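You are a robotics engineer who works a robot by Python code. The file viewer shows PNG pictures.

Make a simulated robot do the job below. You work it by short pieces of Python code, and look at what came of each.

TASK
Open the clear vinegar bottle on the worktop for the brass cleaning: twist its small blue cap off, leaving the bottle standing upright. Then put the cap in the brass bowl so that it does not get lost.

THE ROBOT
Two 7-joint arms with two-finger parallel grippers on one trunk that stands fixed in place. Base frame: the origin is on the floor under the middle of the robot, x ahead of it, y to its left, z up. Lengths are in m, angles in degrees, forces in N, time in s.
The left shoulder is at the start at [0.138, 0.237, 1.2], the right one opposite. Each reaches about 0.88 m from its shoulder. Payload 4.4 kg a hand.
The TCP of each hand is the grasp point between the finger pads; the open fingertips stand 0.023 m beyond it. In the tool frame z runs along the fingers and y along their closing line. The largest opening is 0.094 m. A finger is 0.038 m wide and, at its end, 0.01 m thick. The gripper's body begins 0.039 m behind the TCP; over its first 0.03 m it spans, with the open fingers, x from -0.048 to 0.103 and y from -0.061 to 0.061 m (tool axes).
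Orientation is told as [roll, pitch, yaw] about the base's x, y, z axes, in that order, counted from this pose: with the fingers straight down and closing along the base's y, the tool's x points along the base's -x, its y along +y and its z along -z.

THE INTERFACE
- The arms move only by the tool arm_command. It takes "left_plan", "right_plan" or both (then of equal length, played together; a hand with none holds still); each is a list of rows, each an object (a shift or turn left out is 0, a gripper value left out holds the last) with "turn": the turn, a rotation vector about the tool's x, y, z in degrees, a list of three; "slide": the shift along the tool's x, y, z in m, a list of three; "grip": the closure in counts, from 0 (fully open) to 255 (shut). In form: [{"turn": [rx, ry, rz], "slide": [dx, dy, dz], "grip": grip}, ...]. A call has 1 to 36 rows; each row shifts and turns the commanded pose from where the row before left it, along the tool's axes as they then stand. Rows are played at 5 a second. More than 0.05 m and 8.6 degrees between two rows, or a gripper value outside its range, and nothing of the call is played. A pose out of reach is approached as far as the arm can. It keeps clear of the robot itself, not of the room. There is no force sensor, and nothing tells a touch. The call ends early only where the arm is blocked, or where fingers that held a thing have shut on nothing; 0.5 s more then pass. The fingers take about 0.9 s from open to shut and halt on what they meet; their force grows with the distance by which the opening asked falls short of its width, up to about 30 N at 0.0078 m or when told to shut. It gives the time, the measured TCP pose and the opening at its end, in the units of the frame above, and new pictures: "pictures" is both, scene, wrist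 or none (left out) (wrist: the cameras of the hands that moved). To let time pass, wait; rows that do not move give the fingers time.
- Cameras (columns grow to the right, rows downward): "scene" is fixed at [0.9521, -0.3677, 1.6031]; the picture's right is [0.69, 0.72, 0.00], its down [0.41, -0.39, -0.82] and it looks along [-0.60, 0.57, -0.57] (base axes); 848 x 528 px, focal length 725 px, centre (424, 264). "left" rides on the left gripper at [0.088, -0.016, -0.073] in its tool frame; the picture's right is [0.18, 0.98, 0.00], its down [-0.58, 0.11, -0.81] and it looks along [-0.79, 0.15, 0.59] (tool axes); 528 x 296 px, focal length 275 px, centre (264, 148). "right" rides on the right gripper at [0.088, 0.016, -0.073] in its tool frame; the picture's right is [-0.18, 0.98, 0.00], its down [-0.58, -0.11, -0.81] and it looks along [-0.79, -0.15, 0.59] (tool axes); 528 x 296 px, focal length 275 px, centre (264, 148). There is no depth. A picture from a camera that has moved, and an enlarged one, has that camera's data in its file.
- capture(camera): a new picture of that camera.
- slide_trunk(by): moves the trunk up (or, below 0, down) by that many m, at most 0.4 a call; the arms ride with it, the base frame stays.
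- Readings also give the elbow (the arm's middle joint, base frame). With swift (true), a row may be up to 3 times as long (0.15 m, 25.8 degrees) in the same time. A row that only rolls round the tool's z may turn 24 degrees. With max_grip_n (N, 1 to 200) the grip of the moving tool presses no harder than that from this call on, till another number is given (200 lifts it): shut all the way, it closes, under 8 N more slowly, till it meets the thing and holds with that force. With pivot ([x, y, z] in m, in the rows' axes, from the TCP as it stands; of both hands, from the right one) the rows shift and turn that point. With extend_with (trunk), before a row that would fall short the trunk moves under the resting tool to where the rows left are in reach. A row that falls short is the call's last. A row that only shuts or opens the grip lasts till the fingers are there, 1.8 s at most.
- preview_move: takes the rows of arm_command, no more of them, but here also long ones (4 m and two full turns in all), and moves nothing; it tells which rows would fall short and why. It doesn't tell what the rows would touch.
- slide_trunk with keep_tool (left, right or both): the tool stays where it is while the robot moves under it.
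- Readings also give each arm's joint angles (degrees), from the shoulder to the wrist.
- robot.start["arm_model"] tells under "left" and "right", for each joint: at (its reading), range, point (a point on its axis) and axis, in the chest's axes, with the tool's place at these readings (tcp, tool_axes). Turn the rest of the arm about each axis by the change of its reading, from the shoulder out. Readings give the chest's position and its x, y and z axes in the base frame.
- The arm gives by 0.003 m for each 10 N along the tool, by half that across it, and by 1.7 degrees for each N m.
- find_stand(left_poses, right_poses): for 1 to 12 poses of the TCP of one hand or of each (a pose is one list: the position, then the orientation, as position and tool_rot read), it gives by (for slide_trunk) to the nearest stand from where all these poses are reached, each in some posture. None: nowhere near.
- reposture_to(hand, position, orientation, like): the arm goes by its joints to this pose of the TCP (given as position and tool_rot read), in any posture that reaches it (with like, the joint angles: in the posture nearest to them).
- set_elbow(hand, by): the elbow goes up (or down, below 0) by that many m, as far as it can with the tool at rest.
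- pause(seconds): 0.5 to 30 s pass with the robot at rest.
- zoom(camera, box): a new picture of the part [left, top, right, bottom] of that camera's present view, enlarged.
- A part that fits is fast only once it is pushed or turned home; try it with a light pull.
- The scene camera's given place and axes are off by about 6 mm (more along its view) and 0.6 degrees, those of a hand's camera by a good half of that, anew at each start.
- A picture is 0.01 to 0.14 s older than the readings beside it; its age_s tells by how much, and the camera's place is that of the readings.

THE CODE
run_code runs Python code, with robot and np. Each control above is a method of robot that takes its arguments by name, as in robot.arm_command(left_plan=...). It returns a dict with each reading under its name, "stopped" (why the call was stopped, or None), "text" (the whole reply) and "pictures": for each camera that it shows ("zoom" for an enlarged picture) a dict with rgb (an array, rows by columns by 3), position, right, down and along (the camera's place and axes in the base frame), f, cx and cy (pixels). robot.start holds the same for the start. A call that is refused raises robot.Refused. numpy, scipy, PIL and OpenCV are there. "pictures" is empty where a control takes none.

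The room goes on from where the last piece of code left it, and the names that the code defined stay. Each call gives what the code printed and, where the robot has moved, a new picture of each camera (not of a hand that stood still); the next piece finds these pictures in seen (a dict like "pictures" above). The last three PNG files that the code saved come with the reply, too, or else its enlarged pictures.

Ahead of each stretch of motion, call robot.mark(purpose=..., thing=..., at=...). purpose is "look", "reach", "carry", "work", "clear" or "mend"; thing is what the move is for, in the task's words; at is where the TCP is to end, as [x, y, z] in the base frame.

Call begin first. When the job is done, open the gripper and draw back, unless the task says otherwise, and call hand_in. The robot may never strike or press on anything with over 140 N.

Request:
begin()

```text
The code runs in /workdir/runs/start0.
time: 0.0
left_position: [0.4817, 0.3021, 1.3231]
left_tool_rot: [0.1, -0.1, -0.1]
left_width: 0.0939
left_joint angles: [105.6, 88.8, -48.6, 112.9, 122.3, -115.2, 59.3]
left_elbow: [0.3026, 0.5501, 1.3227]
right_position: [0.4383, -0.1354, 1.2781]
right_tool_rot: [0.1, 0.0, 0.0]
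right_width: 0.0941
right_joint angles: [101.7, 59.9, -37.4, 123.1, -58.6, 115.2, -84.2]
right_elbow: [0.443, -0.4446, 1.2787]
trunk travel left (down, up): [-0.192, 0.196]
chest position: [0.0916, 0.0004, 1.1843]
chest axes: [[0.9711, -0.0002, -0.2386], [0.0002, 1.0, 0.0], [0.2386, 0.0, 0.9711]]
at 0 s; pictures: scene, right, left
```

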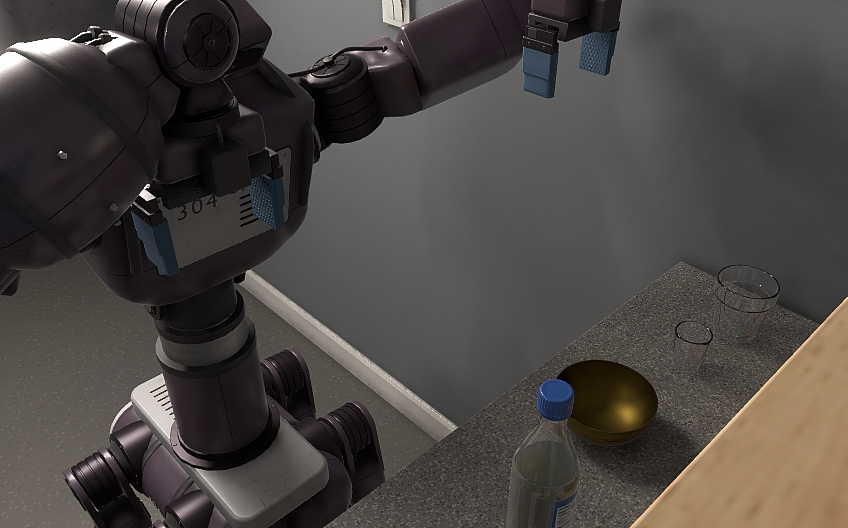

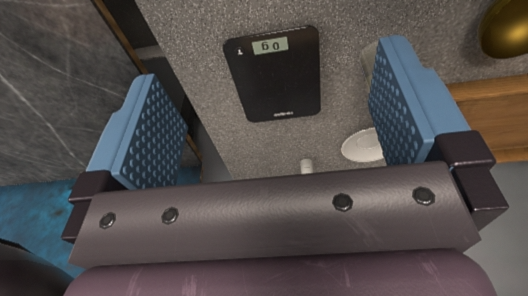

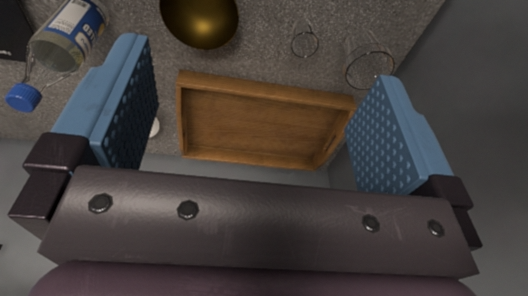

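```python
import json
s=robot.start
for k,v in s.items():
    if k=='pictures':
        for c,p in v.items():
            print(c,{a:(b if a!='rgb' else b.shape) for a,b in p.items()})
    else: print(k,v)
z1=robot.zoom(camera='scene',box=[480,340,700,528])
z2=robot.zoom(camera='left',box=[0,0,180,130])
z3=robot.zoom(camera='right',box=[300,0,528,170])
for z in (z1,z2,z3): print({a:(b if a!='rgb' else b.shape) for a,b in z['pictures']['zoom'].items()})
```

```text
stopped None
text time: 0.0
left_position: [0.4817, 0.3021, 1.3231]
left_tool_rot: [0.1, -0.1, -0.1]
left_width: 0.0939
left_joint angles: [105.6, 88.8, -48.6, 112.9, 122.3, -115.2, 59.3]
left_elbow: [0.3026, 0.5501, 1.3227]
right_position: [0.4383, -0.1354, 1.2781]
right_tool_rot: [0.1, 0.0, 0.0]
right_width: 0.0941
right_joint angles: [101.7, 59.9, -37.4, 123.1, -58.6, 115.2, -84.2]
right_elbow: [0.443, -0.4446, 1.2787]
trunk travel left (down, up): [-0.192, 0.196]
chest position: [0.0916, 0.0004, 1.1843]
chest axes: [[0.9711, -0.0002, -0.2386], [0.0002, 1.0, 0.0], [0.2386, 0.0, 0.9711]]
time 0.0
left_position [0.4817, 0.3021, 1.3231]
left_tool_rot [0.1, -0.1, -0.1]
left_width 0.0939
left_joint angles [105.6, 88.8, -48.6, 112.9, 122.3, -115.2, 59.3]
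left_elbow [0.3026, 0.5501, 1.3227]
right_position [0.4383, -0.1354, 1.2781]
right_tool_rot [0.1, 0.0, 0.0]
right_width 0.0941
right_joint angles [101.7, 59.9, -37.4, 123.1, -58.6, 115.2, -84.2]
right_elbow [0.443, -0.4446, 1.2787]
trunk travel left (down, up) [-0.192, 0.196]
chest position [0.0916, 0.0004, 1.1843]
chest axes [[0.9711, -0.0002, -0.2386], [0.0002, 1.0, 0.0], [0.2386, 0.0, 0.9711]]
scene {'position': array([ 0.9521, -0.3677,  1.6031]), 'right': array([0.6919, 0.722 , 0.    ]), 'down': array([ 0.4081, -0.3911, -0.8249]), 'along': array([-0.5956,  0.5708, -0.5653]), 'f': 725.3, 'cx': 424.0, 'cy': 264.0, 'age_s': 0.053, 'rgb': (528, 848, 3)}
right {'position': array([ 0.3509, -0.1167,  1.3518]), 'right': array([0.1833, 0.983 , 0.    ]), 'down': array([ 0.5807, -0.1083,  0.8069]), 'along': array([ 0.7932, -0.1479, -0.5907]), 'f': 275.3, 'cx': 264.0, 'cy': 148.0, 'age_s': 0.046, 'rgb': (296, 528, 3)}
left {'position': array([0.3929, 0.2858, 1.398 ]), 'right': array([-0.1834,  0.9831, -0.0018]), 'down': array([0.5814, 0.11  , 0.8062]), 'along': array([ 0.7927,  0.1467, -0.5917]), 'f': 275.3, 'cx': 264.0, 'cy': 148.0, 'age_s': 0.036, 'rgb': (296, 528, 3)}
arm_model {'left': {'at': [105.63, 88.79, -48.55, 112.93, 122.27, -115.17, 59.25], 'range': [[-66.0, 170.0], [-23.0, 147.0], [-147.0, 147.0], [2.0, 144.0], [-164.0, 164.0], [-115.0, 115.0], [-172.0, 172.0]], 'point': [[0.02, 0.1708, 0.0], [0.041, 0.2366, 0.0265], [0.0752, 0.3356, 0.0671], [0.1709, 0.5516, 0.1848], [0.2245, 0.4856, 0.2622], [0.3063, 0.3029, 0.3854], [0.3195, 0.3029, 0.332]], 'axis': [[0.0, -0.9553, -0.2955], [-0.2695, -0.2846, 0.92], [-0.304, -0.8813, -0.3617], [0.8068, -0.0364, -0.5896], [-0.3481, 0.7772, -0.5242], [-0.8344, -0.5117, -0.2047], [-0.2387, 0.0009, 0.9711]], 'slides': [False, False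, False, False, False, False, False], 'tcp': [0.345, 0.3028, 0.2281], 'tool_axes': [[-0.9711, -0.0005, -0.2387], [-0.0003, 1.0, -0.001], [0.2387, -0.0009, -0.9711]]}, 'right': {'at': [101.72, 59.95, -37.4, 123.14, -58.62, 115.16, -84.19], 'range': [[-66.0, 170.0], [-23.0, 147.0], [-147.0, 147.0], [2.0, 144.0], [-164.0, 164.0], [-115.0, 115.0], [-172.0, 172.0]], 'point': [[0.02, -0.1708, 0.0], [0.0414, -0.237, 0.0251], [0.1221, -0.3049, 0.0637], [0.3182, -0.4418, 0.1755], [0.3205, -0.3464, 0.2399], [0.2758, -0.1348, 0.3318], [0.2889, -0.1348, 0.2784]], 'axis': [[0.0, -0.9553, 0.2955], [0.2032, -0.2894, -0.9354], [0.7189, -0.6045, 0.3431], [-0.6515, -0.4138, 0.6359], [-0.1901, 0.9004, 0.3913], [-0.9663, -0.1011, -0.2368], [0.238, 0.0001, -0.9713]], 'slides': [False, False, False, False, False, False, False], 'tcp': [0.3144, -0.1348, 0.1745], 'tool_axes': [[-0.9713, 0.0001, -0.238], [0.0001, 1.0, 0.0001], [0.238, 0.0001, -0.9713]]}}
{'position': array([ 0.9521, -0.3677,  1.6031]), 'right': array([0.6919, 0.722 , 0.    ]), 'down': array([ 0.4081, -0.3911, -0.8249]), 'along': array([-0.5956,  0.5708, -0.5653]), 'f': 2037.1, 'cx': -42.2, 'cy': -213.4, 'age_s': 0.053, 'rgb': (528, 848, 3)}
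{'position': array([0.3929, 0.2858, 1.398 ]), 'right': array([-0.1834,  0.9831, -0.0018]), 'down': array([0.5814, 0.11  , 0.8062]), 'along': array([ 0.7927,  0.1467, -0.5917]), 'f': 626.9, 'cx': 601.1, 'cy': 337.0, 'age_s': 0.036, 'rgb': (296, 528, 3)}
{'position': array([ 0.3509, -0.1167,  1.3518]), 'right': array([0.1833, 0.983 , 0.    ]), 'down': array([ 0.5807, -0.1083,  0.8069]), 'along': array([ 0.7932, -0.1479, -0.5907]), 'f': 479.4, 'cx': 68.3, 'cy': 257.7, 'age_s': 0.046, 'rgb': (296, 528, 3)}
at 0 s; pictures: 002_zoom.png, 003_zoom.png, 004_zoom.png
```

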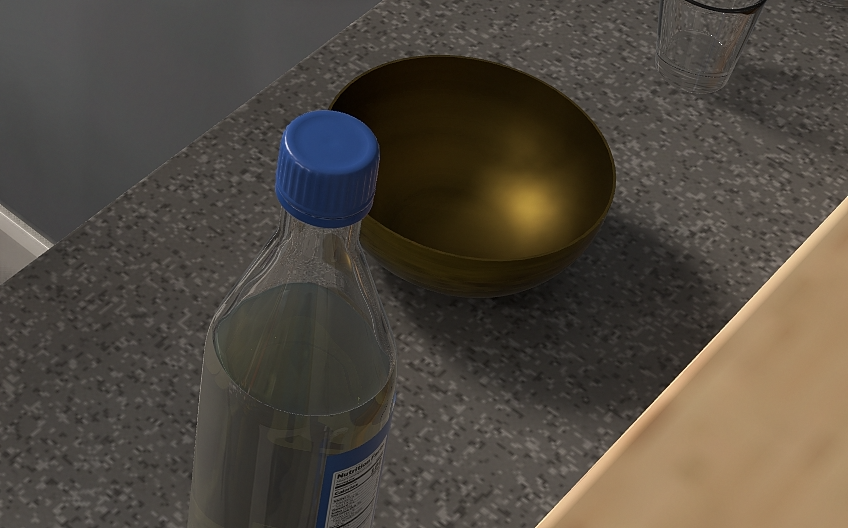

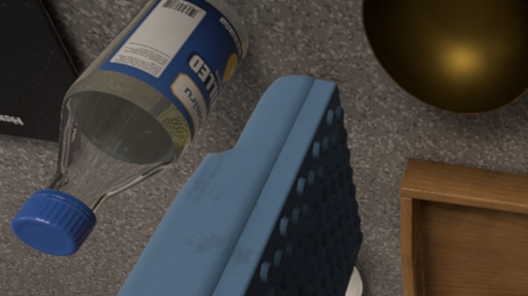

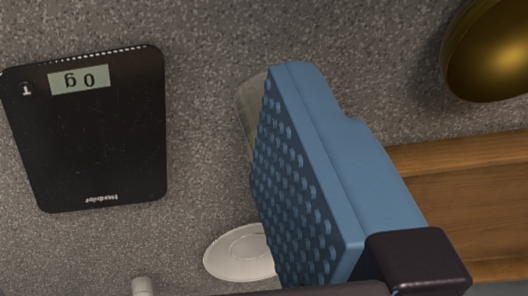

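```python
from scipy.spatial.transform import Rotation as Rot
from PIL import Image, ImageDraw
def ray(p,u,v):
    d=np.array(p['along'])+np.array(p['right'])*(u-p['cx'])/p['f']+np.array(p['down'])*(v-p['cy'])/p['f']
    return np.array(p['position']),d/np.linalg.norm(d)
def tri(*rs):
    A=np.zeros((3,3));b=np.zeros(3)
    for o,d in rs:
        M=np.eye(3)-np.outer(d,d);A+=M;b+=M@o
    x=np.linalg.solve(A,b)
    return x,[round(float(np.linalg.norm(np.cross(x-o,d))),4) for o,d in rs]
def atz(p,u,v,z):
    o,d=ray(p,u,v);return o+d*(z-o[2])/d[2]
def proj(p,x):
    d=np.array(x)-p['position'];w=d@p['along']
    return np.array([p['cx']+p['f']*(d@p['right'])/w,p['cy']+p['f']*(d@p['down'])/w]).T
np.set_printoptions(precision=4,suppress=True)
S0,R0,L0=[s['pictures'][k] for k in('scene','right','left')]
Z1,Z2,Z3=[z['pictures']['zoom'] for z in (z1,z2,z3)]
print('cap top',tri(ray(Z1,330,141),ray(Z2,46,233)))
print('bowl rim',tri(ray(Z1,470,157),ray(L0,199,14)))
print('glass1',tri(ray(S0,693,332),ray(L0,305,44)))
print('glass2',tri(ray(S0,748,281),ray(L0,370,70)))
print('tray corner',tri(ray(Z2,409,159),ray(Z3,386,146)))
print('scale corner',tri(ray(L0,27,62),ray(R0,320,114)))
a=robot.zoom(camera='left',box=[130,0,290,90])
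b=robot.zoom(camera='right',box=[400,0,528,72])
c=robot.zoom(camera='scene',box=[500,360,641,448])
Z4,Z5,Z6=[z['pictures']['zoom'] for z in (a,b,c)]
```

```text
cap top (array([0.6935, 0.0337, 1.1493]), [0.0059, 0.0059])
bowl rim (array([0.6402, 0.2296, 0.9689]), [0.0071, 0.0071])
glass1 (array([0.656 , 0.4093, 0.9744]), [0.0059, 0.0059])
glass2 (array([0.6669, 0.5298, 1.003 ]), [0.0063, 0.0063])
tray corner (array([0.7884, 0.1782, 0.919 ]), [0.0031, 0.0031])
scale corner (array([ 0.7746, -0.0811,  0.9728]), [0.0049, 0.0049])
at 0 s; pictures: 005_zoom.png, 006_zoom.png, 007_zoom.png
```

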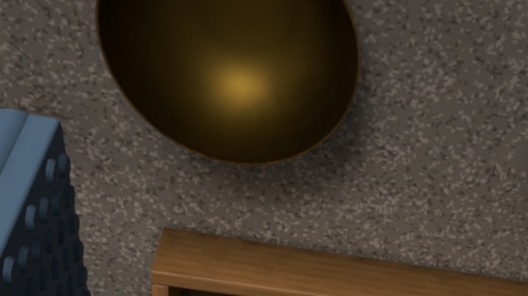

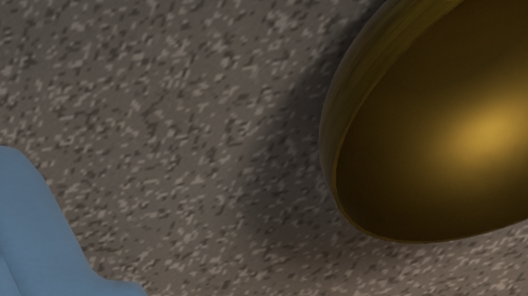

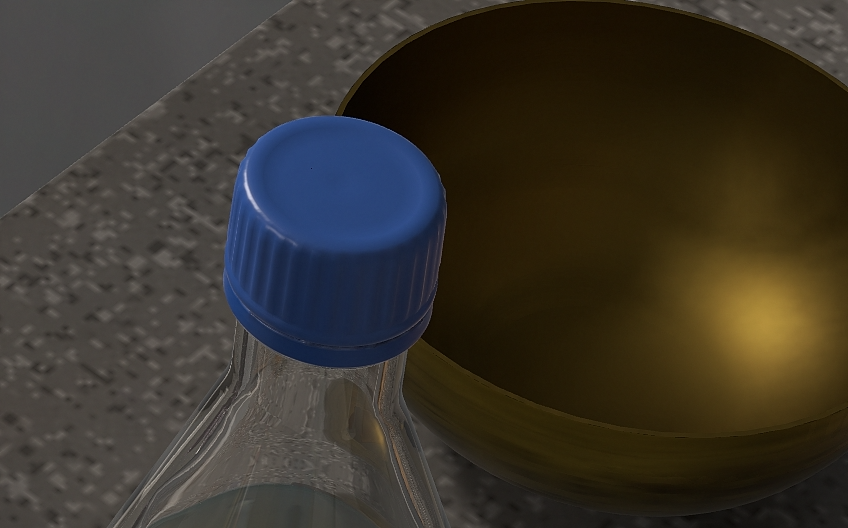

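```python
Rb=np.diag([-1.,1,-1])
def Rof(rpy): return Rot.from_euler('xyz',rpy,degrees=True).as_matrix()@Rb
def rpy_of(R): return Rot.from_matrix(R@Rb).as_euler('xyz',degrees=True)
def pose(r,h): return np.array(r[h+'_position']),Rof(r[h+'_tool_rot'])
def fingers(r,h):
    p,R=pose(r,h);w=r[h+'_width']/2
    return [p+R@np.array([x,sg*w,z]) for sg in(-1,1) for x in(-.019,0,.019) for z in (0.023,)]
def show(p,pts,name,sc=1):
    im=Image.fromarray(p['rgb']); im=im.resize((im.width*sc,im.height*sc),Image.LANCZOS);d=ImageDraw.Draw(im)
    for x in pts:
        u,v=proj(p,x)*sc; d.ellipse([u-2,v-2,u+2,v+2],fill=(255,0,0))
    im.save(name)
A=robot.zoom(camera='scene',box=[490,10,640,110])['pictures']['zoom']
B=robot.zoom(camera='scene',box=[110,165,310,285])['pictures']['zoom']
show(A,fingers(s,'left'),'a.png');show(B,fingers(s,'right'),'b.png');show(L0,fingers(s,'left'),'c.png',2)
print(proj(A,fingers(s,'left')),proj(B,fingers(s,'right')),proj(L0,fingers(s,'left'))*2)
```

```text
[[340.5679 485.1172]
 [268.9996 460.4331]
 [199.417  436.434 ]
 [605.2762 373.0113]
 [534.6571 351.3386]
 [465.8773 330.2303]] [[257.3812 494.9929]
 [210.9178 454.5879]
 [166.1508 415.6582]
 [666.8894 315.0517]
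 [617.19   280.9936]
 [569.1607 248.0801]] [[330.9159 217.9529]
 [322.6239 159.262 ]
 [312.0401  84.3494]
 [681.5117 263.0768]
 [712.3497 215.2023]
 [750.7513 155.5859]]
at 0 s; pictures: a.png, b.png, c.png
```

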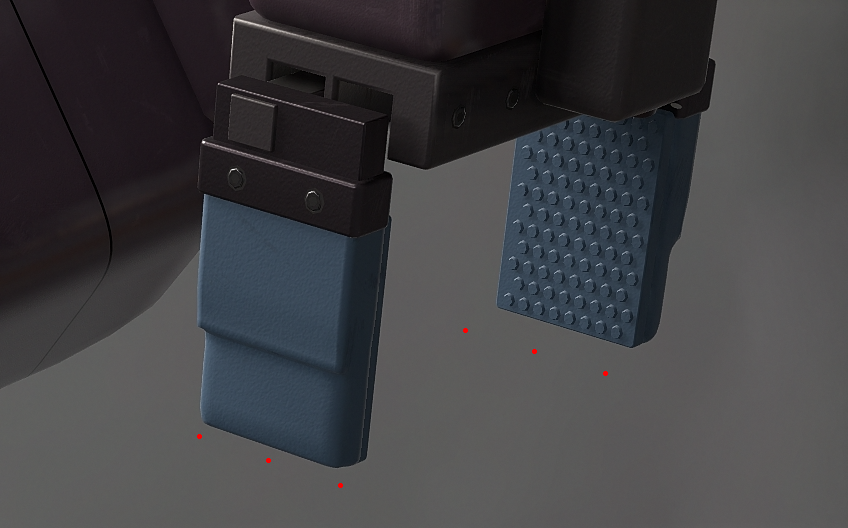

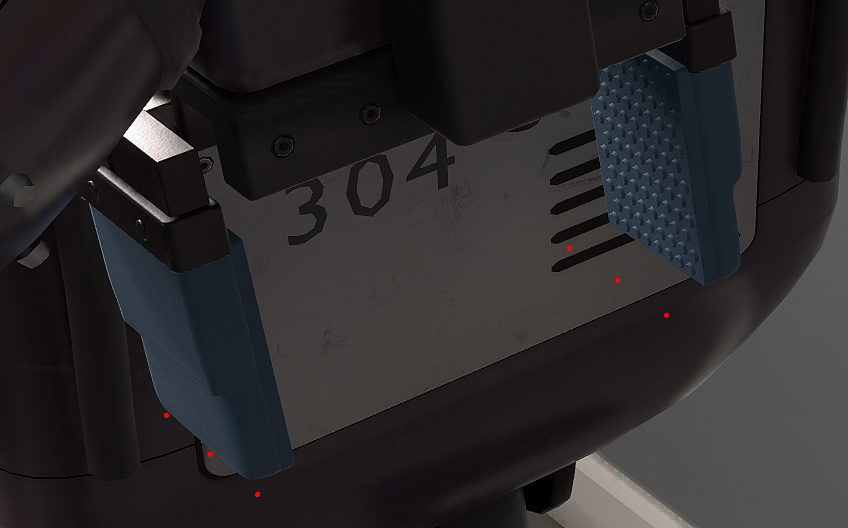

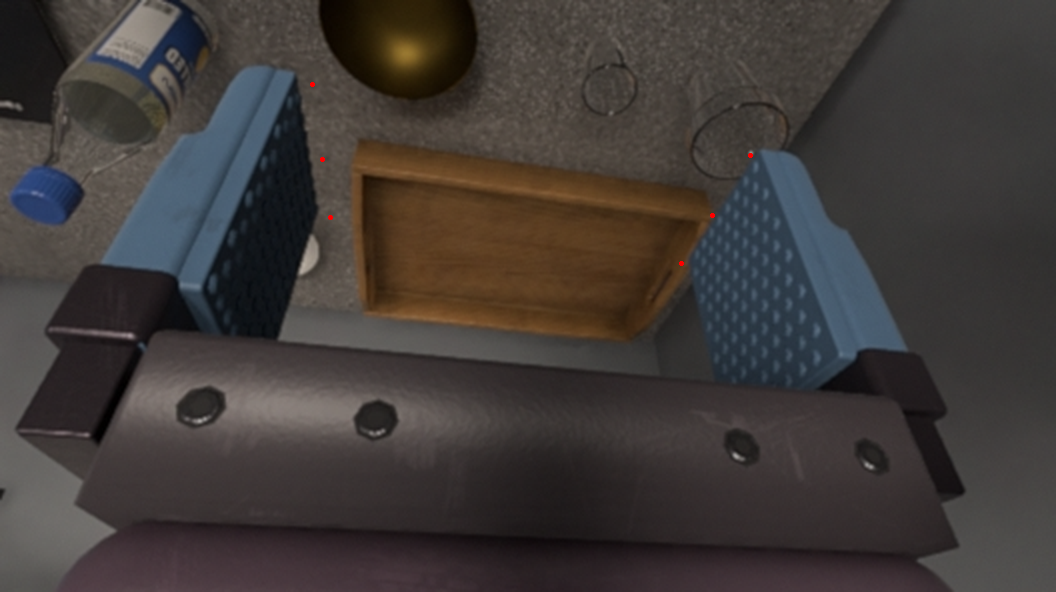

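```python
def zoom(c,box): return robot.zoom(camera=c,box=box)['pictures']['zoom']
q=[zoom('left',[70,25,230,115]),zoom('left',[290,60,450,150]),zoom('right',[90,60,250,150]),zoom('right',[300,25,460,115])]
im=Image.new('RGB',(1056,592))
for i,p in enumerate(q): im.paste(Image.fromarray(p['rgb']),((i%2)*528,(i//2)*296))
im=im.point(lambda v:int(255*(v/255)**0.7))
im.resize((1584,888),Image.LANCZOS).save('a.png')
CL=zoom('left',[0,70,88,120]); Image.fromarray(CL['rgb']).resize((1056,592),Image.LANCZOS).save('b.png')
BL=zoom('left',[0,0,150,84]); Image.fromarray(BL['rgb']).resize((1056,592),Image.LANCZOS).save('c.png')
```

```text
at 0 s; pictures: a.png, b.png, c.png
```

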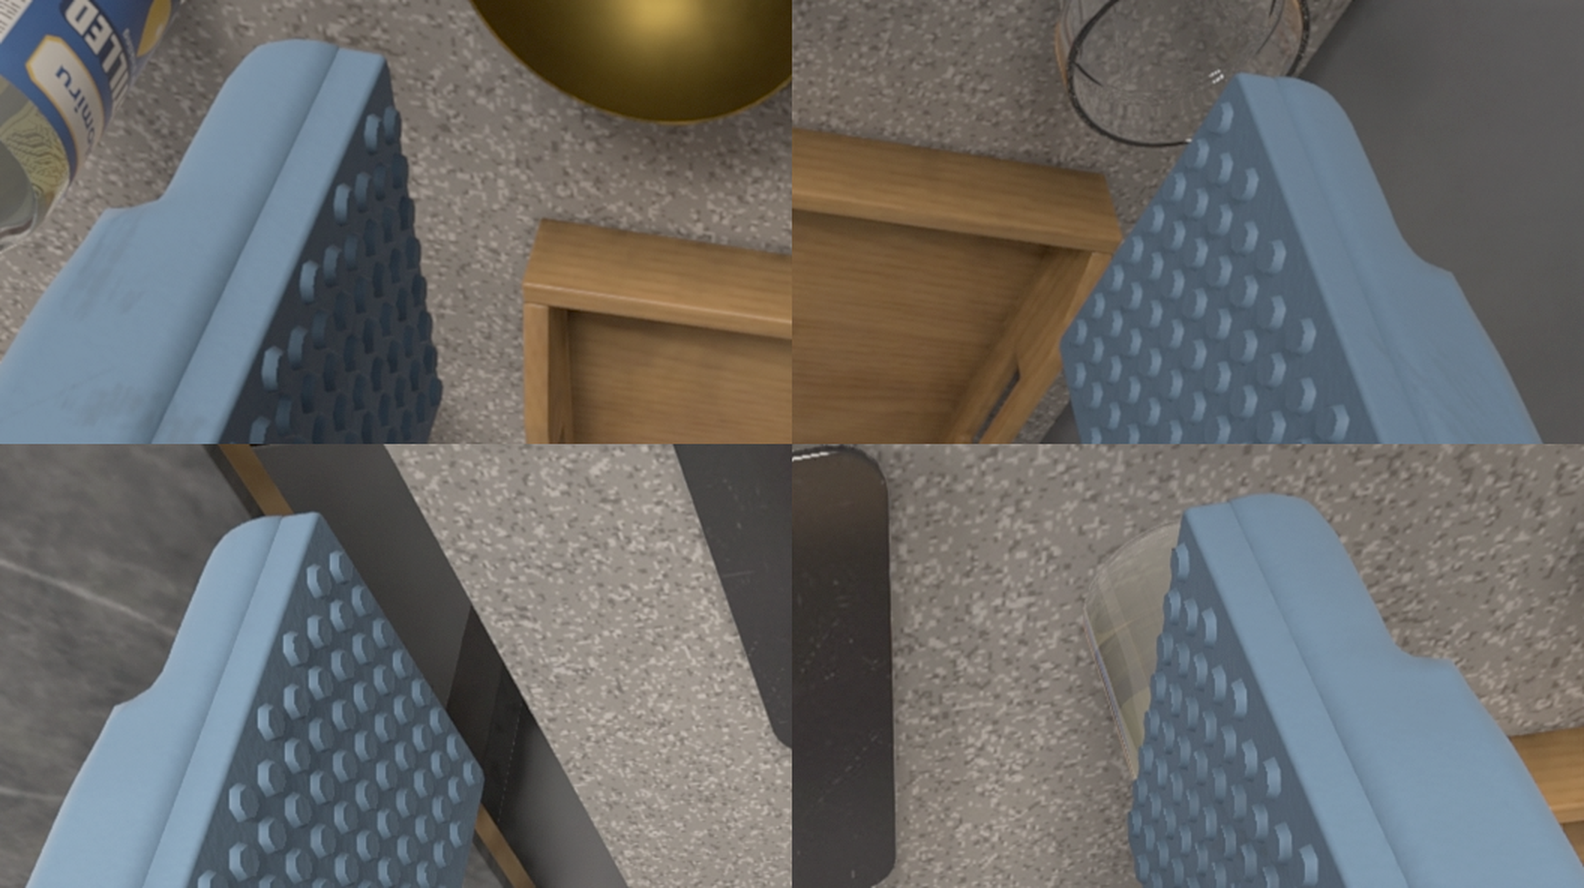

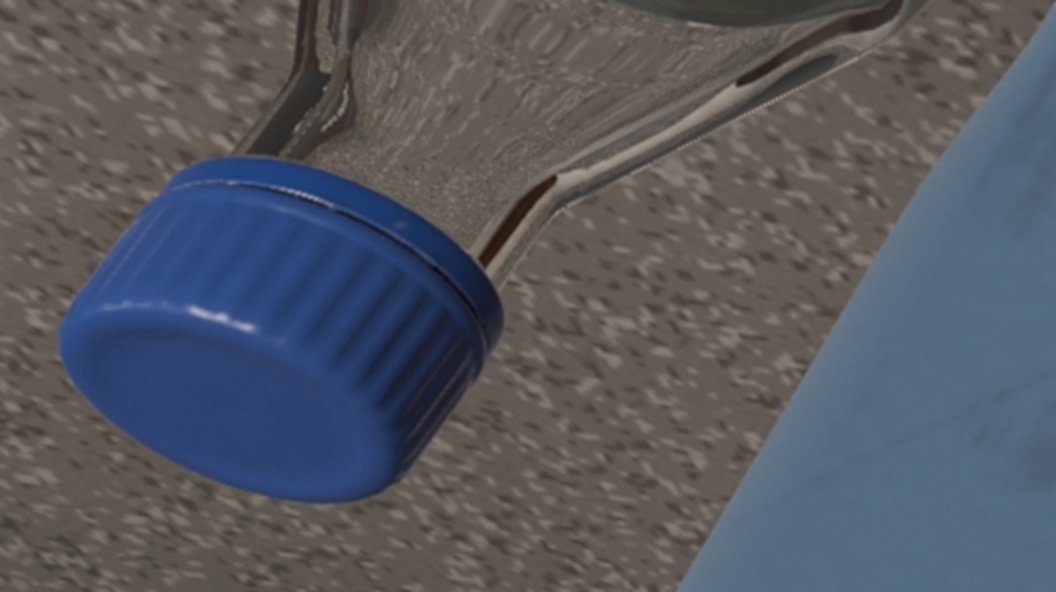

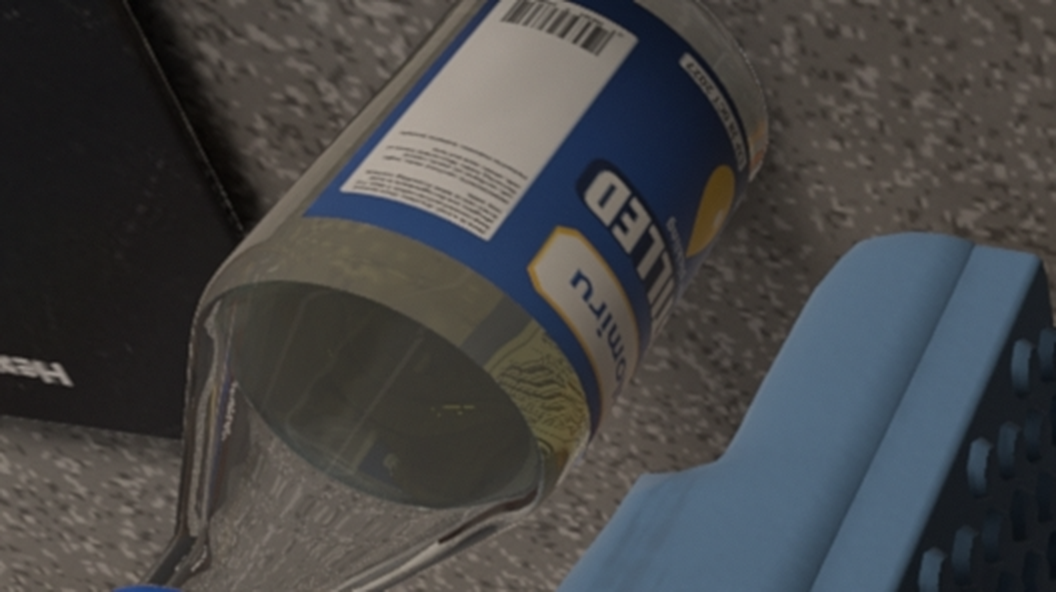

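```python
from scipy.optimize import least_squares
CI={'scene':0,'left':1,'right':2}
def corr(p,c,x):
    e=x[6*CI[c]:6*CI[c]+6]
    M=np.array([p['right'],p['down'],p['along']]).T
    M2=M@Rot.from_rotvec(e[3:]).as_matrix()
    o=dict(p);o['position']=p['position']+M@e[:3];o['right'],o['down'],o['along']=M2.T
    return o
# finger obs: (pic,cam,reading,hand,sx,sy,u,v)
FO=[(A,'scene',s,'left',-1,-1,367,459),(A,'scene',s,'left',-1,1,634,347),(A,'scene',s,'left',1,1,497,307),
(B,'scene',s,'right',-1,-1,294,467),(B,'scene',s,'right',-1,1,705,285),(B,'scene',s,'right',1,1,609,221),
(q[0],'left',s,'left',1,-1,385/1.5,55/1.5),(q[0],'left',s,'left',-1,-1,441/1.5,392/1.5),
(q[1],'left',s,'left',1,1,(1236-792)/1.5,72/1.5),(q[1],'left',s,'left',-1,1,(1060-792)/1.5,345/1.5),
(q[2],'right',s,'right',1,-1,319/1.5,(512-444)/1.5),(q[2],'right',s,'right',-1,-1,485/1.5,(777-444)/1.5),
(q[3],'right',s,'right',1,1,(1183-792)/1.5,(508-444)/1.5),(q[3],'right',s,'right',-1,1,(1130-792)/1.5,(838-444)/1.5)]
PO={'cap':[(Z6,'scene',342,182),(CL,'left',229/2,403/2)],
 'g1':[(S0,'scene',693.5,332.5),(L0,'left',305,44.3)],
 'g2':[(S0,'scene',748,281),(L0,'left',370,70)]}
def bundle():
    names=list(PO)
    x0=np.concatenate([np.zeros(21)]+[tri(*[ray(p,u,v) for p,c,u,v in PO[n]])[0] for n in names])
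    def res(x):
        r=list(x[0:3]/np.array([.005,.005,.009]))+list(x[3:6]/np.radians(.5))
        for k in(6,12): r+=list(x[k:k+3]/np.array([.003,.003,.004]))+list(x[k+3:k+6]/np.radians(.3))
        r+=[x[18]/.0007,(x[19]-.001)/.001,x[20]/.0007]
        for p,c,rd,h,sx,sy,u,v in FO:
            P,R=pose(rd,h);X=P+R@np.array([sx*(.019+x[18]),sy*(rd[h+'_width']/2+x[19]),.023+x[20]])
            pc=corr(p,c,x);d=(X-pc['position'])@pc['along']
            r+=list((proj(pc,X)-[u,v])/p['f']*d/(.0002 if c==h else .0007))
        for i,n in enumerate(names):
            X=x[21+3*i:24+3*i]
            for p,c,u,v in PO[n]:
                pc=corr(p,c,x);d=(X-pc['position'])@pc['along']
                r+=list((proj(pc,X)-[u,v])/p['f']*d/(.0008 if n.startswith('cap') else .002))
        return np.array(r)
    o=least_squares(res,x0,x_scale=.001)
    sd=np.sqrt(np.diag(np.linalg.inv(o.jac.T@o.jac)))
    print('cost',o.cost,'fg',o.x[18:21])
    for c,i in CI.items(): print(c,o.x[6*i:6*i+3],np.degrees(o.x[6*i+3:6*i+6]))
    for i,n in enumerate(names): print(n,o.x[21+3*i:24+3*i],sd[21+3*i:24+3*i])
    return o.x
X=bundle()
cap=X[21:24].copy()
def circ(c,r,z,n=36): return [np.array([c[0]+r*np.cos(t),c[1]+r*np.sin(t),z]) for t in np.linspace(0,2*np.pi,n,endpoint=False)]
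pts=circ(cap,.0155,cap[2])+circ(cap,.016,cap[2]-.018)+circ(cap,.035,cap[2]-.1)+circ(cap,.035,.9)
show(corr(Z1,'scene',X),pts,'a.png');show(corr(Z2,'left',X),pts,'b.png',2);show(corr(Z3,'right',X),pts,'c.png',2)
```

```text
cost 5.916575685920699 fg [-0.0004  0.0009 -0.    ]
scene [-0.0036  0.0054 -0.0046] [-0.0557 -0.2477  0.0622]
left [0.0005 0.0004 0.0043] [-0.1655  0.0335 -0.2033]
right [-0.0037  0.0022 -0.0012] [ 0.0449 -0.1224 -0.0201]
cap [0.6982 0.0284 1.1473] [0.0012 0.0015 0.0015]
g1 [0.6577 0.4068 0.9701] [0.0019 0.0026 0.003 ]
g2 [0.6671 0.5265 1.    ] [0.0019 0.0031 0.003 ]
at 0 s; pictures: a.png, b.png, c.png
```

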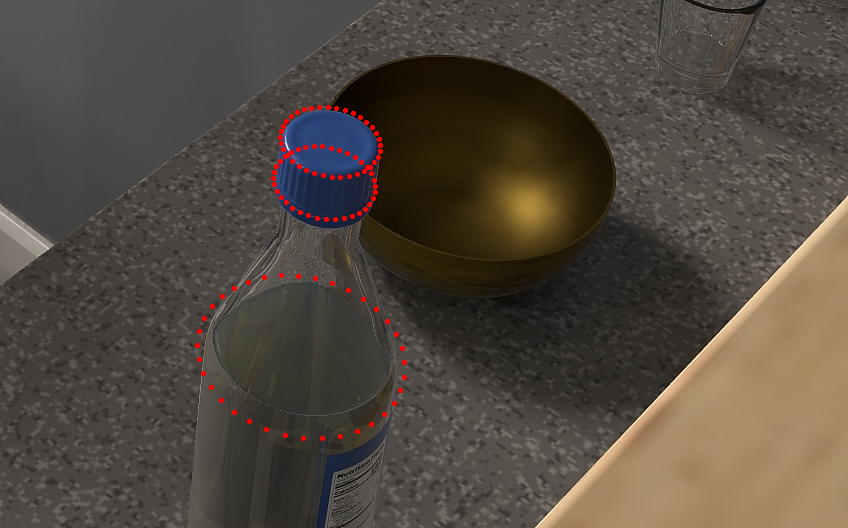

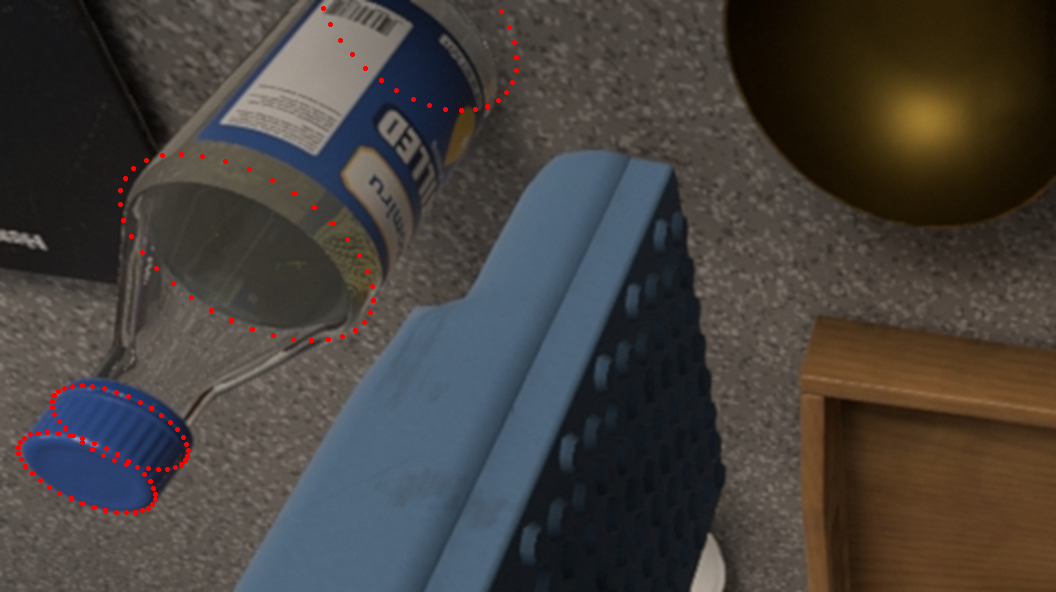

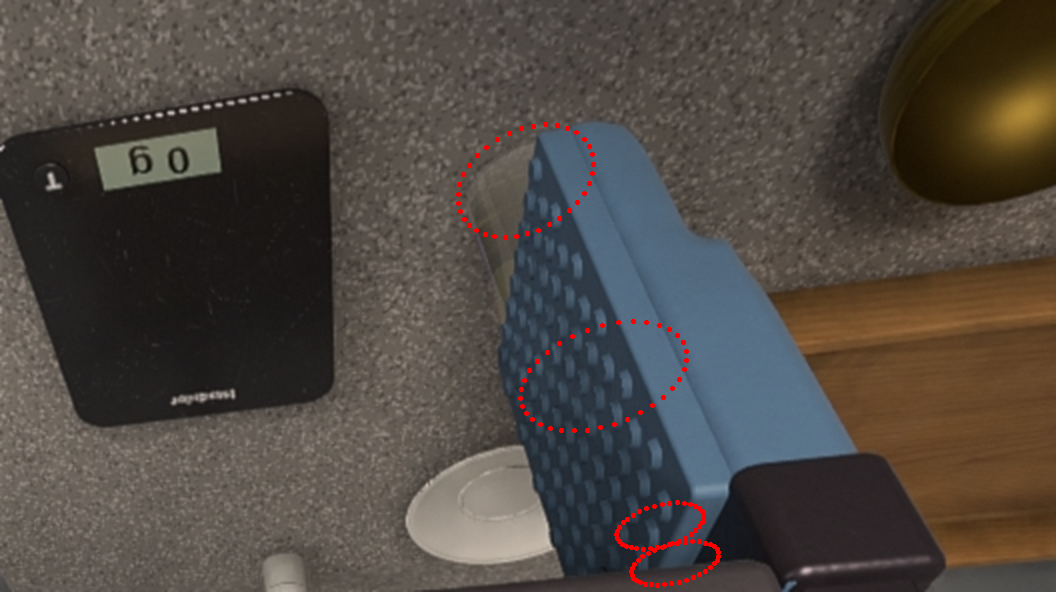

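```python
rim=[(Z1,'scene',[(332,105),(360,75),(400,59),(445,55),(500,63),(560,91),(600,132),(616,180),(600,228),(560,252),(500,262),(440,254),(390,232)]),
(Z4,'left',[(97,20),(110,75),(150,128),(200,155),(250,163),(300,152),(340,115),(359,60),(350,10)]),
(Z5,'right',[(338,190),(352,222),(400,241),(460,238),(520,222),(350,120),(390,60),(450,8)])]
def f(x):
    return [np.linalg.norm(atz(corr(p,c,X),u,v,x[2])[:2]-x[:2])-x[3] for p,c,l in rim for u,v in l]
o=least_squares(f,[.64,.23,.96,.07]);bowl=o.x;print('bowl',bowl,np.abs(o.fun).max())
Sc=corr(S0,'scene',X);Rc=corr(R0,'right',X);Lc=corr(L0,'left',X)
print('edge',[atz(Sc,u,v,.91) for u,v in[(681,262),(458,427),(325,527)]])
print('scale',[atz(Rc,u,v,.925) for u,v in[(223,40),(318,25),(321,114),(247,123)]])
print('tray',tri(ray(corr(Z2,'left',X),409,159),ray(corr(Z2,'left',X),409,159.5))[0],atz(corr(Z2,'left',X),409,159,.91),atz(corr(Z3,'right',X),386,146,.91),atz(corr(Z3,'right',X),527,129,.91))
print('glass base',atz(corr(Z1,'scene',X),692,73,.91))
AM=s['arm_model']
def fk(h,qd,rd=s):
    m=AM[h];R=np.eye(3);t=np.zeros(3);pts=[]
    for i in range(7):
        a=np.array(m['axis'][i]);a=a/np.linalg.norm(a);p=np.array(m['point'][i])
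        pts.append(R@p+t)
        Ri=Rot.from_rotvec(a*np.radians(qd[i]-m['at'][i])).as_matrix()
        t=R@(p-Ri@p)+t;R=R@Ri
    C=np.array(rd['chest axes']).T;c=np.array(rd['chest position'])
    return c+C@(R@m['tcp']+t),C@R@np.array(m['tool_axes']).T,[c+C@p for p in pts]
print(fk('left',s['left_joint angles'])[:2])
def ik(h,P,R,q0,rd=s,w=1e-4):
    lo,hi=np.array(AM[h]['range']).T
    def f(qd):
        p,r,_=fk(h,qd,rd);return np.concatenate([(p-P)*10,Rot.from_matrix(r@R.T).as_rotvec()*2,w*(qd-np.array(q0))])
    o=least_squares(f,np.clip(q0,lo+.1,hi-.1),bounds=(lo,hi));return o.x,np.linalg.norm(o.fun[:6])
def side(head,tilt=0):
    a,t=np.radians([head,tilt]);z=np.array([np.cos(a)*np.cos(t),np.sin(a)*np.cos(t),-np.sin(t)])
    x=np.array([np.cos(a)*np.sin(t),np.sin(a)*np.sin(t),np.cos(t)]);return np.array([x,np.cross(z,x),z]).T
rng=np.random.default_rng(0)
for hd in(30,45,60):
    R=side(hd);print(hd,rpy_of(R),np.degrees(Rot.from_matrix(R@Rb.T).magnitude()))
    for q0 in [s['right_joint angles'],[60,40,-30,90,60,-30,-84],[60,40,-30,90,-60,30,84],[60,40,-30,90,0,0,0]]:
        qq,e=ik('right',np.array([.698,.028,1.01]),R,q0);print(qq.round(0),round(e,4),fk('right',qq)[2][3])
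for yaw in(0,-60,-120,-180,-240):
    q0=np.array(s['left_joint angles']);q0[6]+=yaw
    qq,e=ik('left',cap+[0,0,.008],Rof([0,0,yaw]),q0);print(yaw,qq.round(0),round(e,4),fk('left',qq)[2][3])
```

```text
bowl [0.6402 0.2269 0.9649 0.0632] 0.0038889090857021913
edge [array([0.5203, 0.6342, 0.91  ]), array([0.5183, 0.0968, 0.91  ]), array([ 0.5192, -0.1143,  0.91  ])]
scale [array([ 0.6045, -0.2405,  0.925 ]), array([ 0.6071, -0.0793,  0.925 ]), array([ 0.8218, -0.0788,  0.925 ]), array([ 0.821 , -0.2501,  0.925 ])]
tray [0.3964 0.287  1.3958] [0.8047 0.1767 0.91  ] [0.7943 0.1795 0.91  ] [0.7969 0.3295 0.91  ]
glass base [0.6588 0.4071 0.91  ]
(array([0.4812, 0.3034, 1.3232]), array([[-1.    , -0.0019, -0.0018],
       [-0.0019,  1.    , -0.0007],
       [ 0.0018, -0.0007, -1.    ]]))
solution.py:74: UserWarning: Gimbal lock detected. Setting third angle to zero since it is not possible to uniquely determine all angles.
30 [150.  90.   0.] 158.9094188210009
[  35.  -23.    3.  102. -158.   40.  -40.] 0.0001 [ 0.2435 -0.0777  0.8648]
[  54.   29.  -46.  103.  -20.  -38. -115.] 0.0 [ 0.3939 -0.3507  0.9392]
[  36.  -12.   -6.  102. -164.   36.  -22.] 0.0002 [ 0.263  -0.1375  0.8475]
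[ 76.  41. -75. 104. -27. -49. -80.] 0.0 [ 0.4612 -0.3813  1.0678]
45 [135.  90.   0.] 148.60028519008097
[  38.   -8.   -3.  100. -138.   44.  -39.] 0.0001 [ 0.2848 -0.1622  0.8502]
[  55.   33.  -45.  101.   -1.  -20. -128.] 0.0 [ 0.3969 -0.3739  0.9544]
[  49.   25.  -35.  100. -162.   22.   23.] 0.0001 [ 0.3704 -0.3428  0.9131]
[ 75.  45. -74. 101. -36. -29. -70.] 0.0 [ 0.4547 -0.4019  1.0767]
60 [120.  90.   0.] 138.59037789072914
[  44.   13.  -17.   95. -110.   38.  -41.] 0.0001 [ 0.3428 -0.2774  0.8759]
[  64.   41.  -57.   96.   14.   -2. -130.] 0.0 [ 0.4267 -0.4025  1.017 ]
[  63.   40.  -54.   96. -131.    3.   13.] 0.0 [ 0.423  -0.4001  1.0086]
[ 67.  43. -61.  96. -57.  -3. -57.] 0.0 [ 0.4341 -0.4062  1.0343]
0 [107.  39. -68.  75.  96. -99.  60.] 0.0 [0.5018 0.3086 1.2595]
-60 [107.  39. -68.  75.  96. -99.   0.] 0.0 [0.5018 0.3086 1.2595]
-120 [107.  39. -68.  75.  96. -99. -60.] 0.0 [0.5018 0.3086 1.2595]
-180 [ 107.   39.  -68.   75.   96.  -99. -120.] 0.0 [0.5018 0.3086 1.2595]
-240 [ 102.   38.  -60.   79.   90. -103. -172.] 0.2116 [0.5045 0.3119 1.2326]
at 0 s; pictures: none, as the robot has not moved
```

```python
def rows(P0,R0,path,grips=None):
    out=[]
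    for i,(P,R) in enumerate(path):
        r={'slide':[float(v) for v in R0.T@(P-P0)],'turn':[float(v) for v in Rot.from_matrix(R0.T@R).as_rotvec(degrees=True)]}
        if grips is not None and grips[i] is not None: r['grip']=int(grips[i])
        out.append(r);P0,R0=P,R
    return out
def ease(n,a=.2):
    t=(np.arange(n)+.5)/n;v=np.minimum(1,np.minimum(t,1-t)/a);return np.cumsum(v)/v.sum()
def bez(ps,t):
    ps=[np.array(p,float) for p in ps]
    while len(ps)>1: ps=[a*(1-t)+b*t for a,b in zip(ps,ps[1:])]
    return ps[0]
def sl(Ra,Rb_,t): return Ra@Rot.from_rotvec(Rot.from_matrix(Ra.T@Rb_).as_rotvec()*t).as_matrix()
def Rz(a): return Rot.from_euler('z',a,degrees=True).as_matrix()
Pl,Rl=pose(s,'left');Pr,Rr=pose(s,'right')
RG=side(45);G=np.array([cap[0],cap[1],1.005]);pre=G-RG[:,2]*.085
ts=ease(33,.15)
rp=[(bez([Pr,Pr+[.07,0,-.08],pre-RG[:,2]*.08+[0,0,.02],pre],t),sl(Rr,RG,min(1,t/.88))) for t in ts]
hov=cap+[0,0,.06]
lp=[(bez([Pl,[.62,.2,1.32],hov+[0,0,.06],hov],t),Rz(-215*t)@sl(Rl,Rb,t)) for t in ts]
LP,RP=rows(Pl,Rl,lp),rows(Pr,Rr,rp)
print(max(np.linalg.norm(r['turn']) for r in LP),max(np.linalg.norm(r['turn']) for r in RP))
pv=robot.preview_move(left_plan=LP,right_plan=RP);print(pv)
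qq=s['right_joint angles']
for P,R in rp:
    qq,e=ik('right',P,R,qq,w=3e-4);print(P,qq.round(0),round(e,4),fk('right',qq)[2][3],P+R@[.11,0,-.07])
```

```text
7.661185900008696 6.017248324647905
{'stopped': None, 'text': 'every row is in reach', 'every row is in reach': '', 'pictures': {}}
[ 0.4391 -0.1354  1.2772] [101.  60. -37. 123. -59. 115. -84.] 0.0 [ 0.4414 -0.4437  1.2769] [ 0.3293 -0.1352  1.3476]
[ 0.4413 -0.1354  1.2746] [100.  61. -37. 123. -59. 114. -84.] 0.0 [ 0.4402 -0.4467  1.2734] [ 0.3322 -0.1344  1.3459]
[ 0.4451 -0.1353  1.27  ] [ 99.  61. -37. 123. -59. 112. -83.] 0.0 [ 0.438  -0.4517  1.2674] [ 0.3371 -0.1329  1.343 ]
[ 0.4504 -0.1349  1.2634] [ 97.  62. -36. 123. -60. 109. -81.] 0.0 [ 0.4348 -0.4586  1.2588] [ 0.3441 -0.131   1.3388]
[ 0.4573 -0.1343  1.2544] [ 94.  63. -35. 123. -60. 106. -80.] 0.0 [ 0.4303 -0.4672  1.2475] [ 0.3534 -0.1285  1.333 ]
[ 0.4648 -0.1332  1.244 ] [ 91.  64. -34. 123. -61. 102. -78.] 0.0 [ 0.4249 -0.4763  1.2348] [ 0.3637 -0.1259  1.3261]
[ 0.4723 -0.1319  1.2331] [ 88.  65. -34. 123. -62.  97. -76.] 0.0 [ 0.419  -0.4848  1.2218] [ 0.3743 -0.1234  1.3187]
[ 0.4799 -0.1302  1.2219] [ 85.  65. -33. 123. -63.  93. -74.] 0.0 [ 0.4128 -0.4928  1.2086] [ 0.3851 -0.1211  1.3109]
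[ 0.4874 -0.1282  1.2103] [ 81.  66. -32. 123. -64.  89. -73.] 0.0 [ 0.4063 -0.5001  1.1951] [ 0.396  -0.1189  1.3027]
[ 0.495  -0.126   1.1984] [ 78.  66. -31. 124. -66.  84. -71.] 0.0 [ 0.3995 -0.5066  1.1815] [ 0.4069 -0.117   1.2941]
[ 0.5025 -0.1234  1.1863] [ 75.  66. -31. 124. -67.  79. -69.] 0.0 [ 0.3927 -0.5123  1.1677] [ 0.418  -0.1152  1.2852]
[ 0.51   -0.1206  1.174 ] [ 71.  66. -30. 124. -69.  74. -66.] 0.0 [ 0.3858 -0.5171  1.1537] [ 0.429  -0.1136  1.276 ]
[ 0.5174 -0.1175  1.1617] [ 68.  66. -30. 124. -71.  70. -64.] 0.0 [ 0.379  -0.521   1.1396] [ 0.4399 -0.1123  1.2664]
[ 0.5248 -0.1141  1.1494] [ 65.  66. -30. 125. -73.  65. -62.] 0.0 [ 0.3723 -0.5238  1.1253] [ 0.4508 -0.1111  1.2567]
[ 0.5322 -0.1106  1.1372] [ 62.  65. -30. 125. -75.  60. -59.] 0.0 [ 0.3659 -0.5256  1.1108] [ 0.4615 -0.1101  1.2467]
[ 0.5396 -0.1068  1.125 ] [ 59.  64. -30. 125. -78.  55. -56.] 0.0 [ 0.3598 -0.5262  1.0961] [ 0.4721 -0.1092  1.2366]
[ 0.5469 -0.1027  1.1131] [ 56.  63. -30. 125. -81.  50. -52.] 0.0 [ 0.3541 -0.5257  1.0813] [ 0.4824 -0.1085  1.2263]
[ 0.5541 -0.0985  1.1014] [ 54.  62. -30. 125. -85.  46. -48.] 0.0 [ 0.3487 -0.5239  1.0661] [ 0.4925 -0.1079  1.2159]
[ 0.5613 -0.094   1.0901] [ 51.  60. -30. 125. -89.  41. -44.] 0.0001 [ 0.3436 -0.5206  1.0501] [ 0.5023 -0.1073  1.2056]
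[ 0.5684 -0.0894  1.0792] [ 49.  58. -31. 124. -95.  37. -38.] 0.0001 [ 0.3387 -0.5152  1.0324] [ 0.5117 -0.1068  1.1953]
[ 0.5755 -0.0846  1.0687] [  47.   55.  -30.  124. -101.   34.  -32.] 0.0001 [ 0.3331 -0.5067  1.0112] [ 0.5208 -0.1063  1.1851]
[ 0.5825 -0.0796  1.0587] [  44.   51.  -29.  124. -108.   33.  -26.] 0.0001 [ 0.3261 -0.4938  0.9854] [ 0.5295 -0.1058  1.175 ]
[ 0.5894 -0.0745  1.0494] [  41.   47.  -27.  123. -116.   32.  -20.] 0.0001 [ 0.317  -0.4755  0.9562] [ 0.5378 -0.1052  1.1652]
[ 0.5962 -0.0692  1.0407] [  38.   41.  -25.  122. -123.   33.  -16.] 0.0001 [ 0.306  -0.4523  0.9263] [ 0.5457 -0.1045  1.1556]
[ 0.6029 -0.0638  1.0328] [  35.   35.  -23.  121. -129.   33.  -12.] 0.0001 [ 0.2935 -0.4248  0.8982] [ 0.5531 -0.1036  1.1465]
[ 0.6095 -0.0582  1.0256] [  33.   29.  -21.  120. -136.   33.   -9.] 0.0001 [ 0.2801 -0.3936  0.8733] [ 0.5601 -0.1026  1.1378]
[ 0.616  -0.0525  1.0193] [  31.   23.  -19.  119. -141.   34.   -6.] 0.0001 [ 0.2664 -0.3594  0.8525] [ 0.5666 -0.1013  1.1296]
[ 0.6225 -0.0467  1.0139] [  31.   21.  -19.  118. -142.   33.   -6.] 0.0 [ 0.2673 -0.35    0.8498] [ 0.573  -0.0962  1.1239]
[ 0.6282 -0.0414  1.0099] [  32.   21.  -20.  116. -143.   32.   -6.] 0.0 [ 0.271  -0.3457  0.85  ] [ 0.5787 -0.0909  1.1199]
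[ 0.6326 -0.0372  1.0074] [  32.   20.  -20.  115. -143.   32.   -7.] 0.0 [ 0.2741 -0.3423  0.8504] [ 0.5831 -0.0867  1.1174]
[ 0.6357 -0.0341  1.006 ] [  33.   20.  -21.  114. -143.   31.   -7.] 0.0 [ 0.2765 -0.3397  0.8507] [ 0.5862 -0.0836  1.116 ]
[ 0.6375 -0.0323  1.0052] [  33.   20.  -21.  114. -143.   31.   -7.] 0.0 [ 0.2779 -0.3382  0.8509] [ 0.588  -0.0818  1.1152]
[ 0.6381 -0.0317  1.005 ] [  33.   20.  -21.  114. -143.   31.   -7.] 0.0 [ 0.2784 -0.3376  0.851 ] [ 0.5886 -0.0812  1.115 ]
at 0 s; pictures: scene
```

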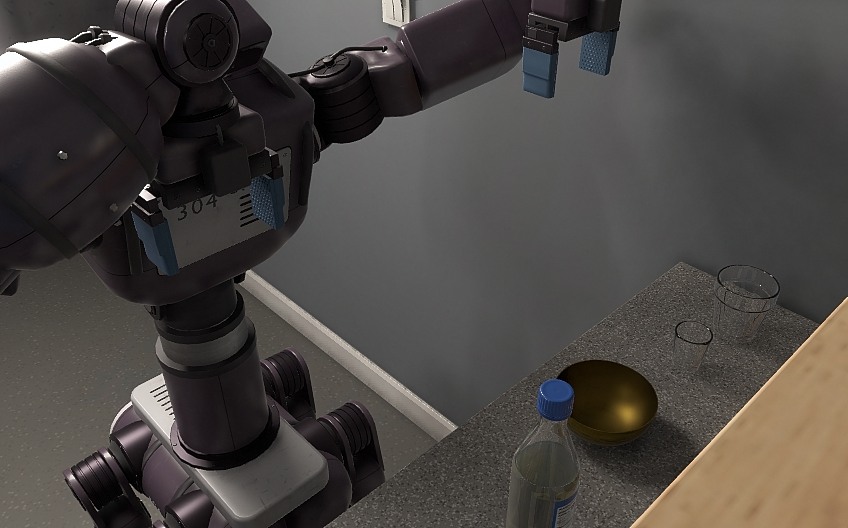

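```python
def sv(p,name,sc=2,g=.7):
    im=Image.fromarray(p['rgb']).point(lambda v:int(255*(v/255)**g));im.resize((im.width*sc,im.height*sc),Image.LANCZOS).save(name)
sv(zoom('right',[0,0,240,135]),'a.png',2,.6);sv(R0,'b.png',2,.6);sv(S0,'c.png',1,.6)
```

```text
at 0 s; pictures: a.png, b.png, c.png
```

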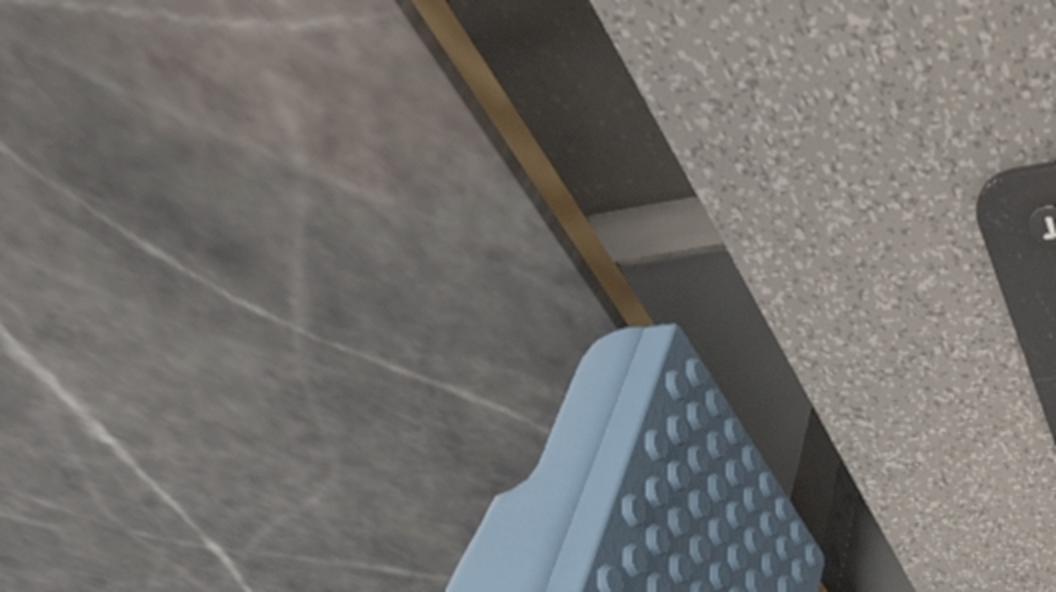

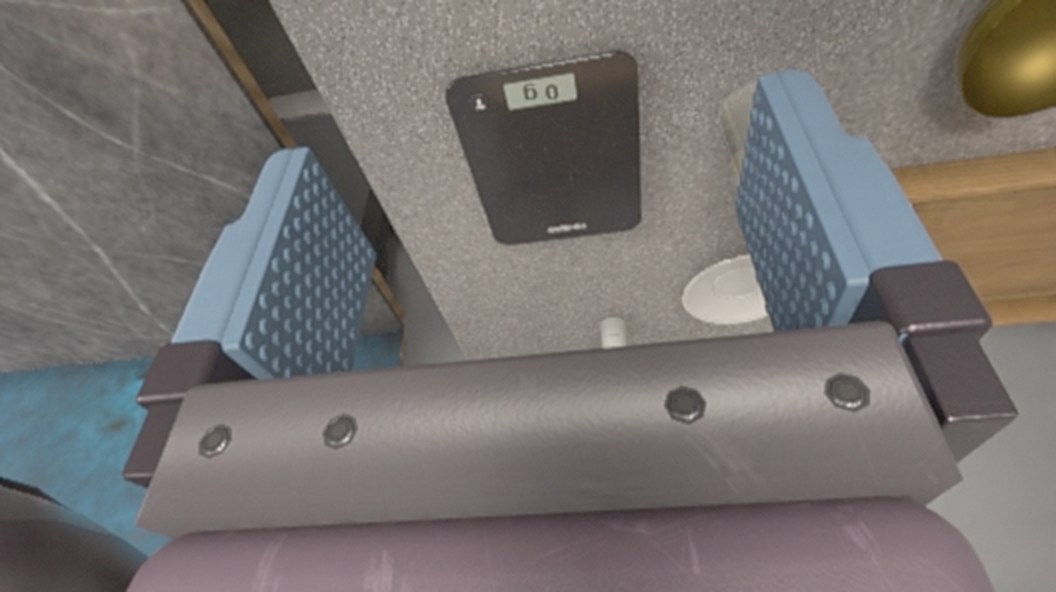

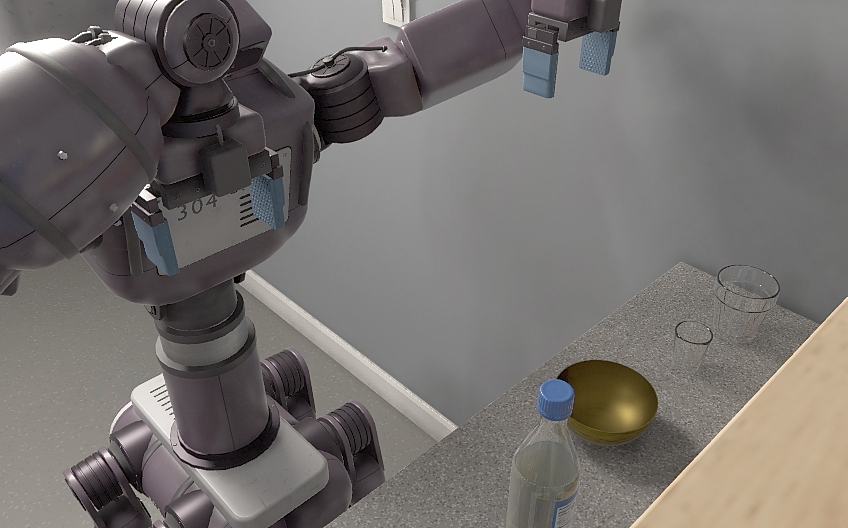

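```python
RG=side(45,4);G=np.array([cap[0],cap[1],1.012]);pre=G-RG[:,2]*.085
ts=ease(33,.15)
rp=[(bez([Pr,Pr+[.07,0,-.08],pre-RG[:,2]*.08+[0,0,.02],pre],t),sl(Rr,RG,min(1,t/.88))) for t in ts]
hov=cap+[0,0,.055]
lp=[(bez([Pl,[.62,.2,1.32],hov+[0,0,.06],hov],t),Rz(-210*t)@sl(Rl,Rb,t)) for t in ts]
LP=rows(Pl,Rl,lp,[None]*20+[90]*13);RP=rows(Pr,Rr,rp)
print(robot.preview_move(left_plan=LP,right_plan=RP)['text'])
robot.mark(purpose='reach',thing='clear vinegar bottle (right hand) and its blue cap (left hand)',at=[float(v) for v in pre])
r=robot.arm_command(left_plan=LP,right_plan=RP);print(r['text'])
cmdL=lp[-1];cmdR=rp[-1];print(hov,pre)
```

```text
every row is in reach
time: 7.0
left_position: [0.6989, 0.0304, 1.2024]
left_tool_rot: [0.2, 0.0, 150.2]
left_width: 0.0613
left_joint angles: [111.7, 39.3, -68.4, 72.2, 99.8, -101.7, -151.0]
left_elbow: [0.4999, 0.3022, 1.2895]
right_position: [0.6381, -0.0308, 1.0171]
right_tool_rot: [-0.3, 85.8, -135.4]
right_width: 0.0941
right_joint angles: [38.7, 28.8, -27.1, 115.7, -151.2, 33.2, 11.4]
right_elbow: [0.3149, -0.3844, 0.8854]
left joints allow a turn about the tool's z of: [20.0, -330.0]
right joints allow a turn about the tool's z of: [110.0, -200.0]
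trunk travel left (down, up): [-0.192, 0.196]
chest position: [0.0917, 0.0004, 1.1842]
chest axes: [[0.9711, 0.0, -0.2389], [0.0, 1.0, 0.0], [0.2389, 0.0, 0.9711]]
[0.6982 0.0284 1.2023] [ 0.6383 -0.0316  1.0179]
at 7 s; pictures: scene, right, left
```

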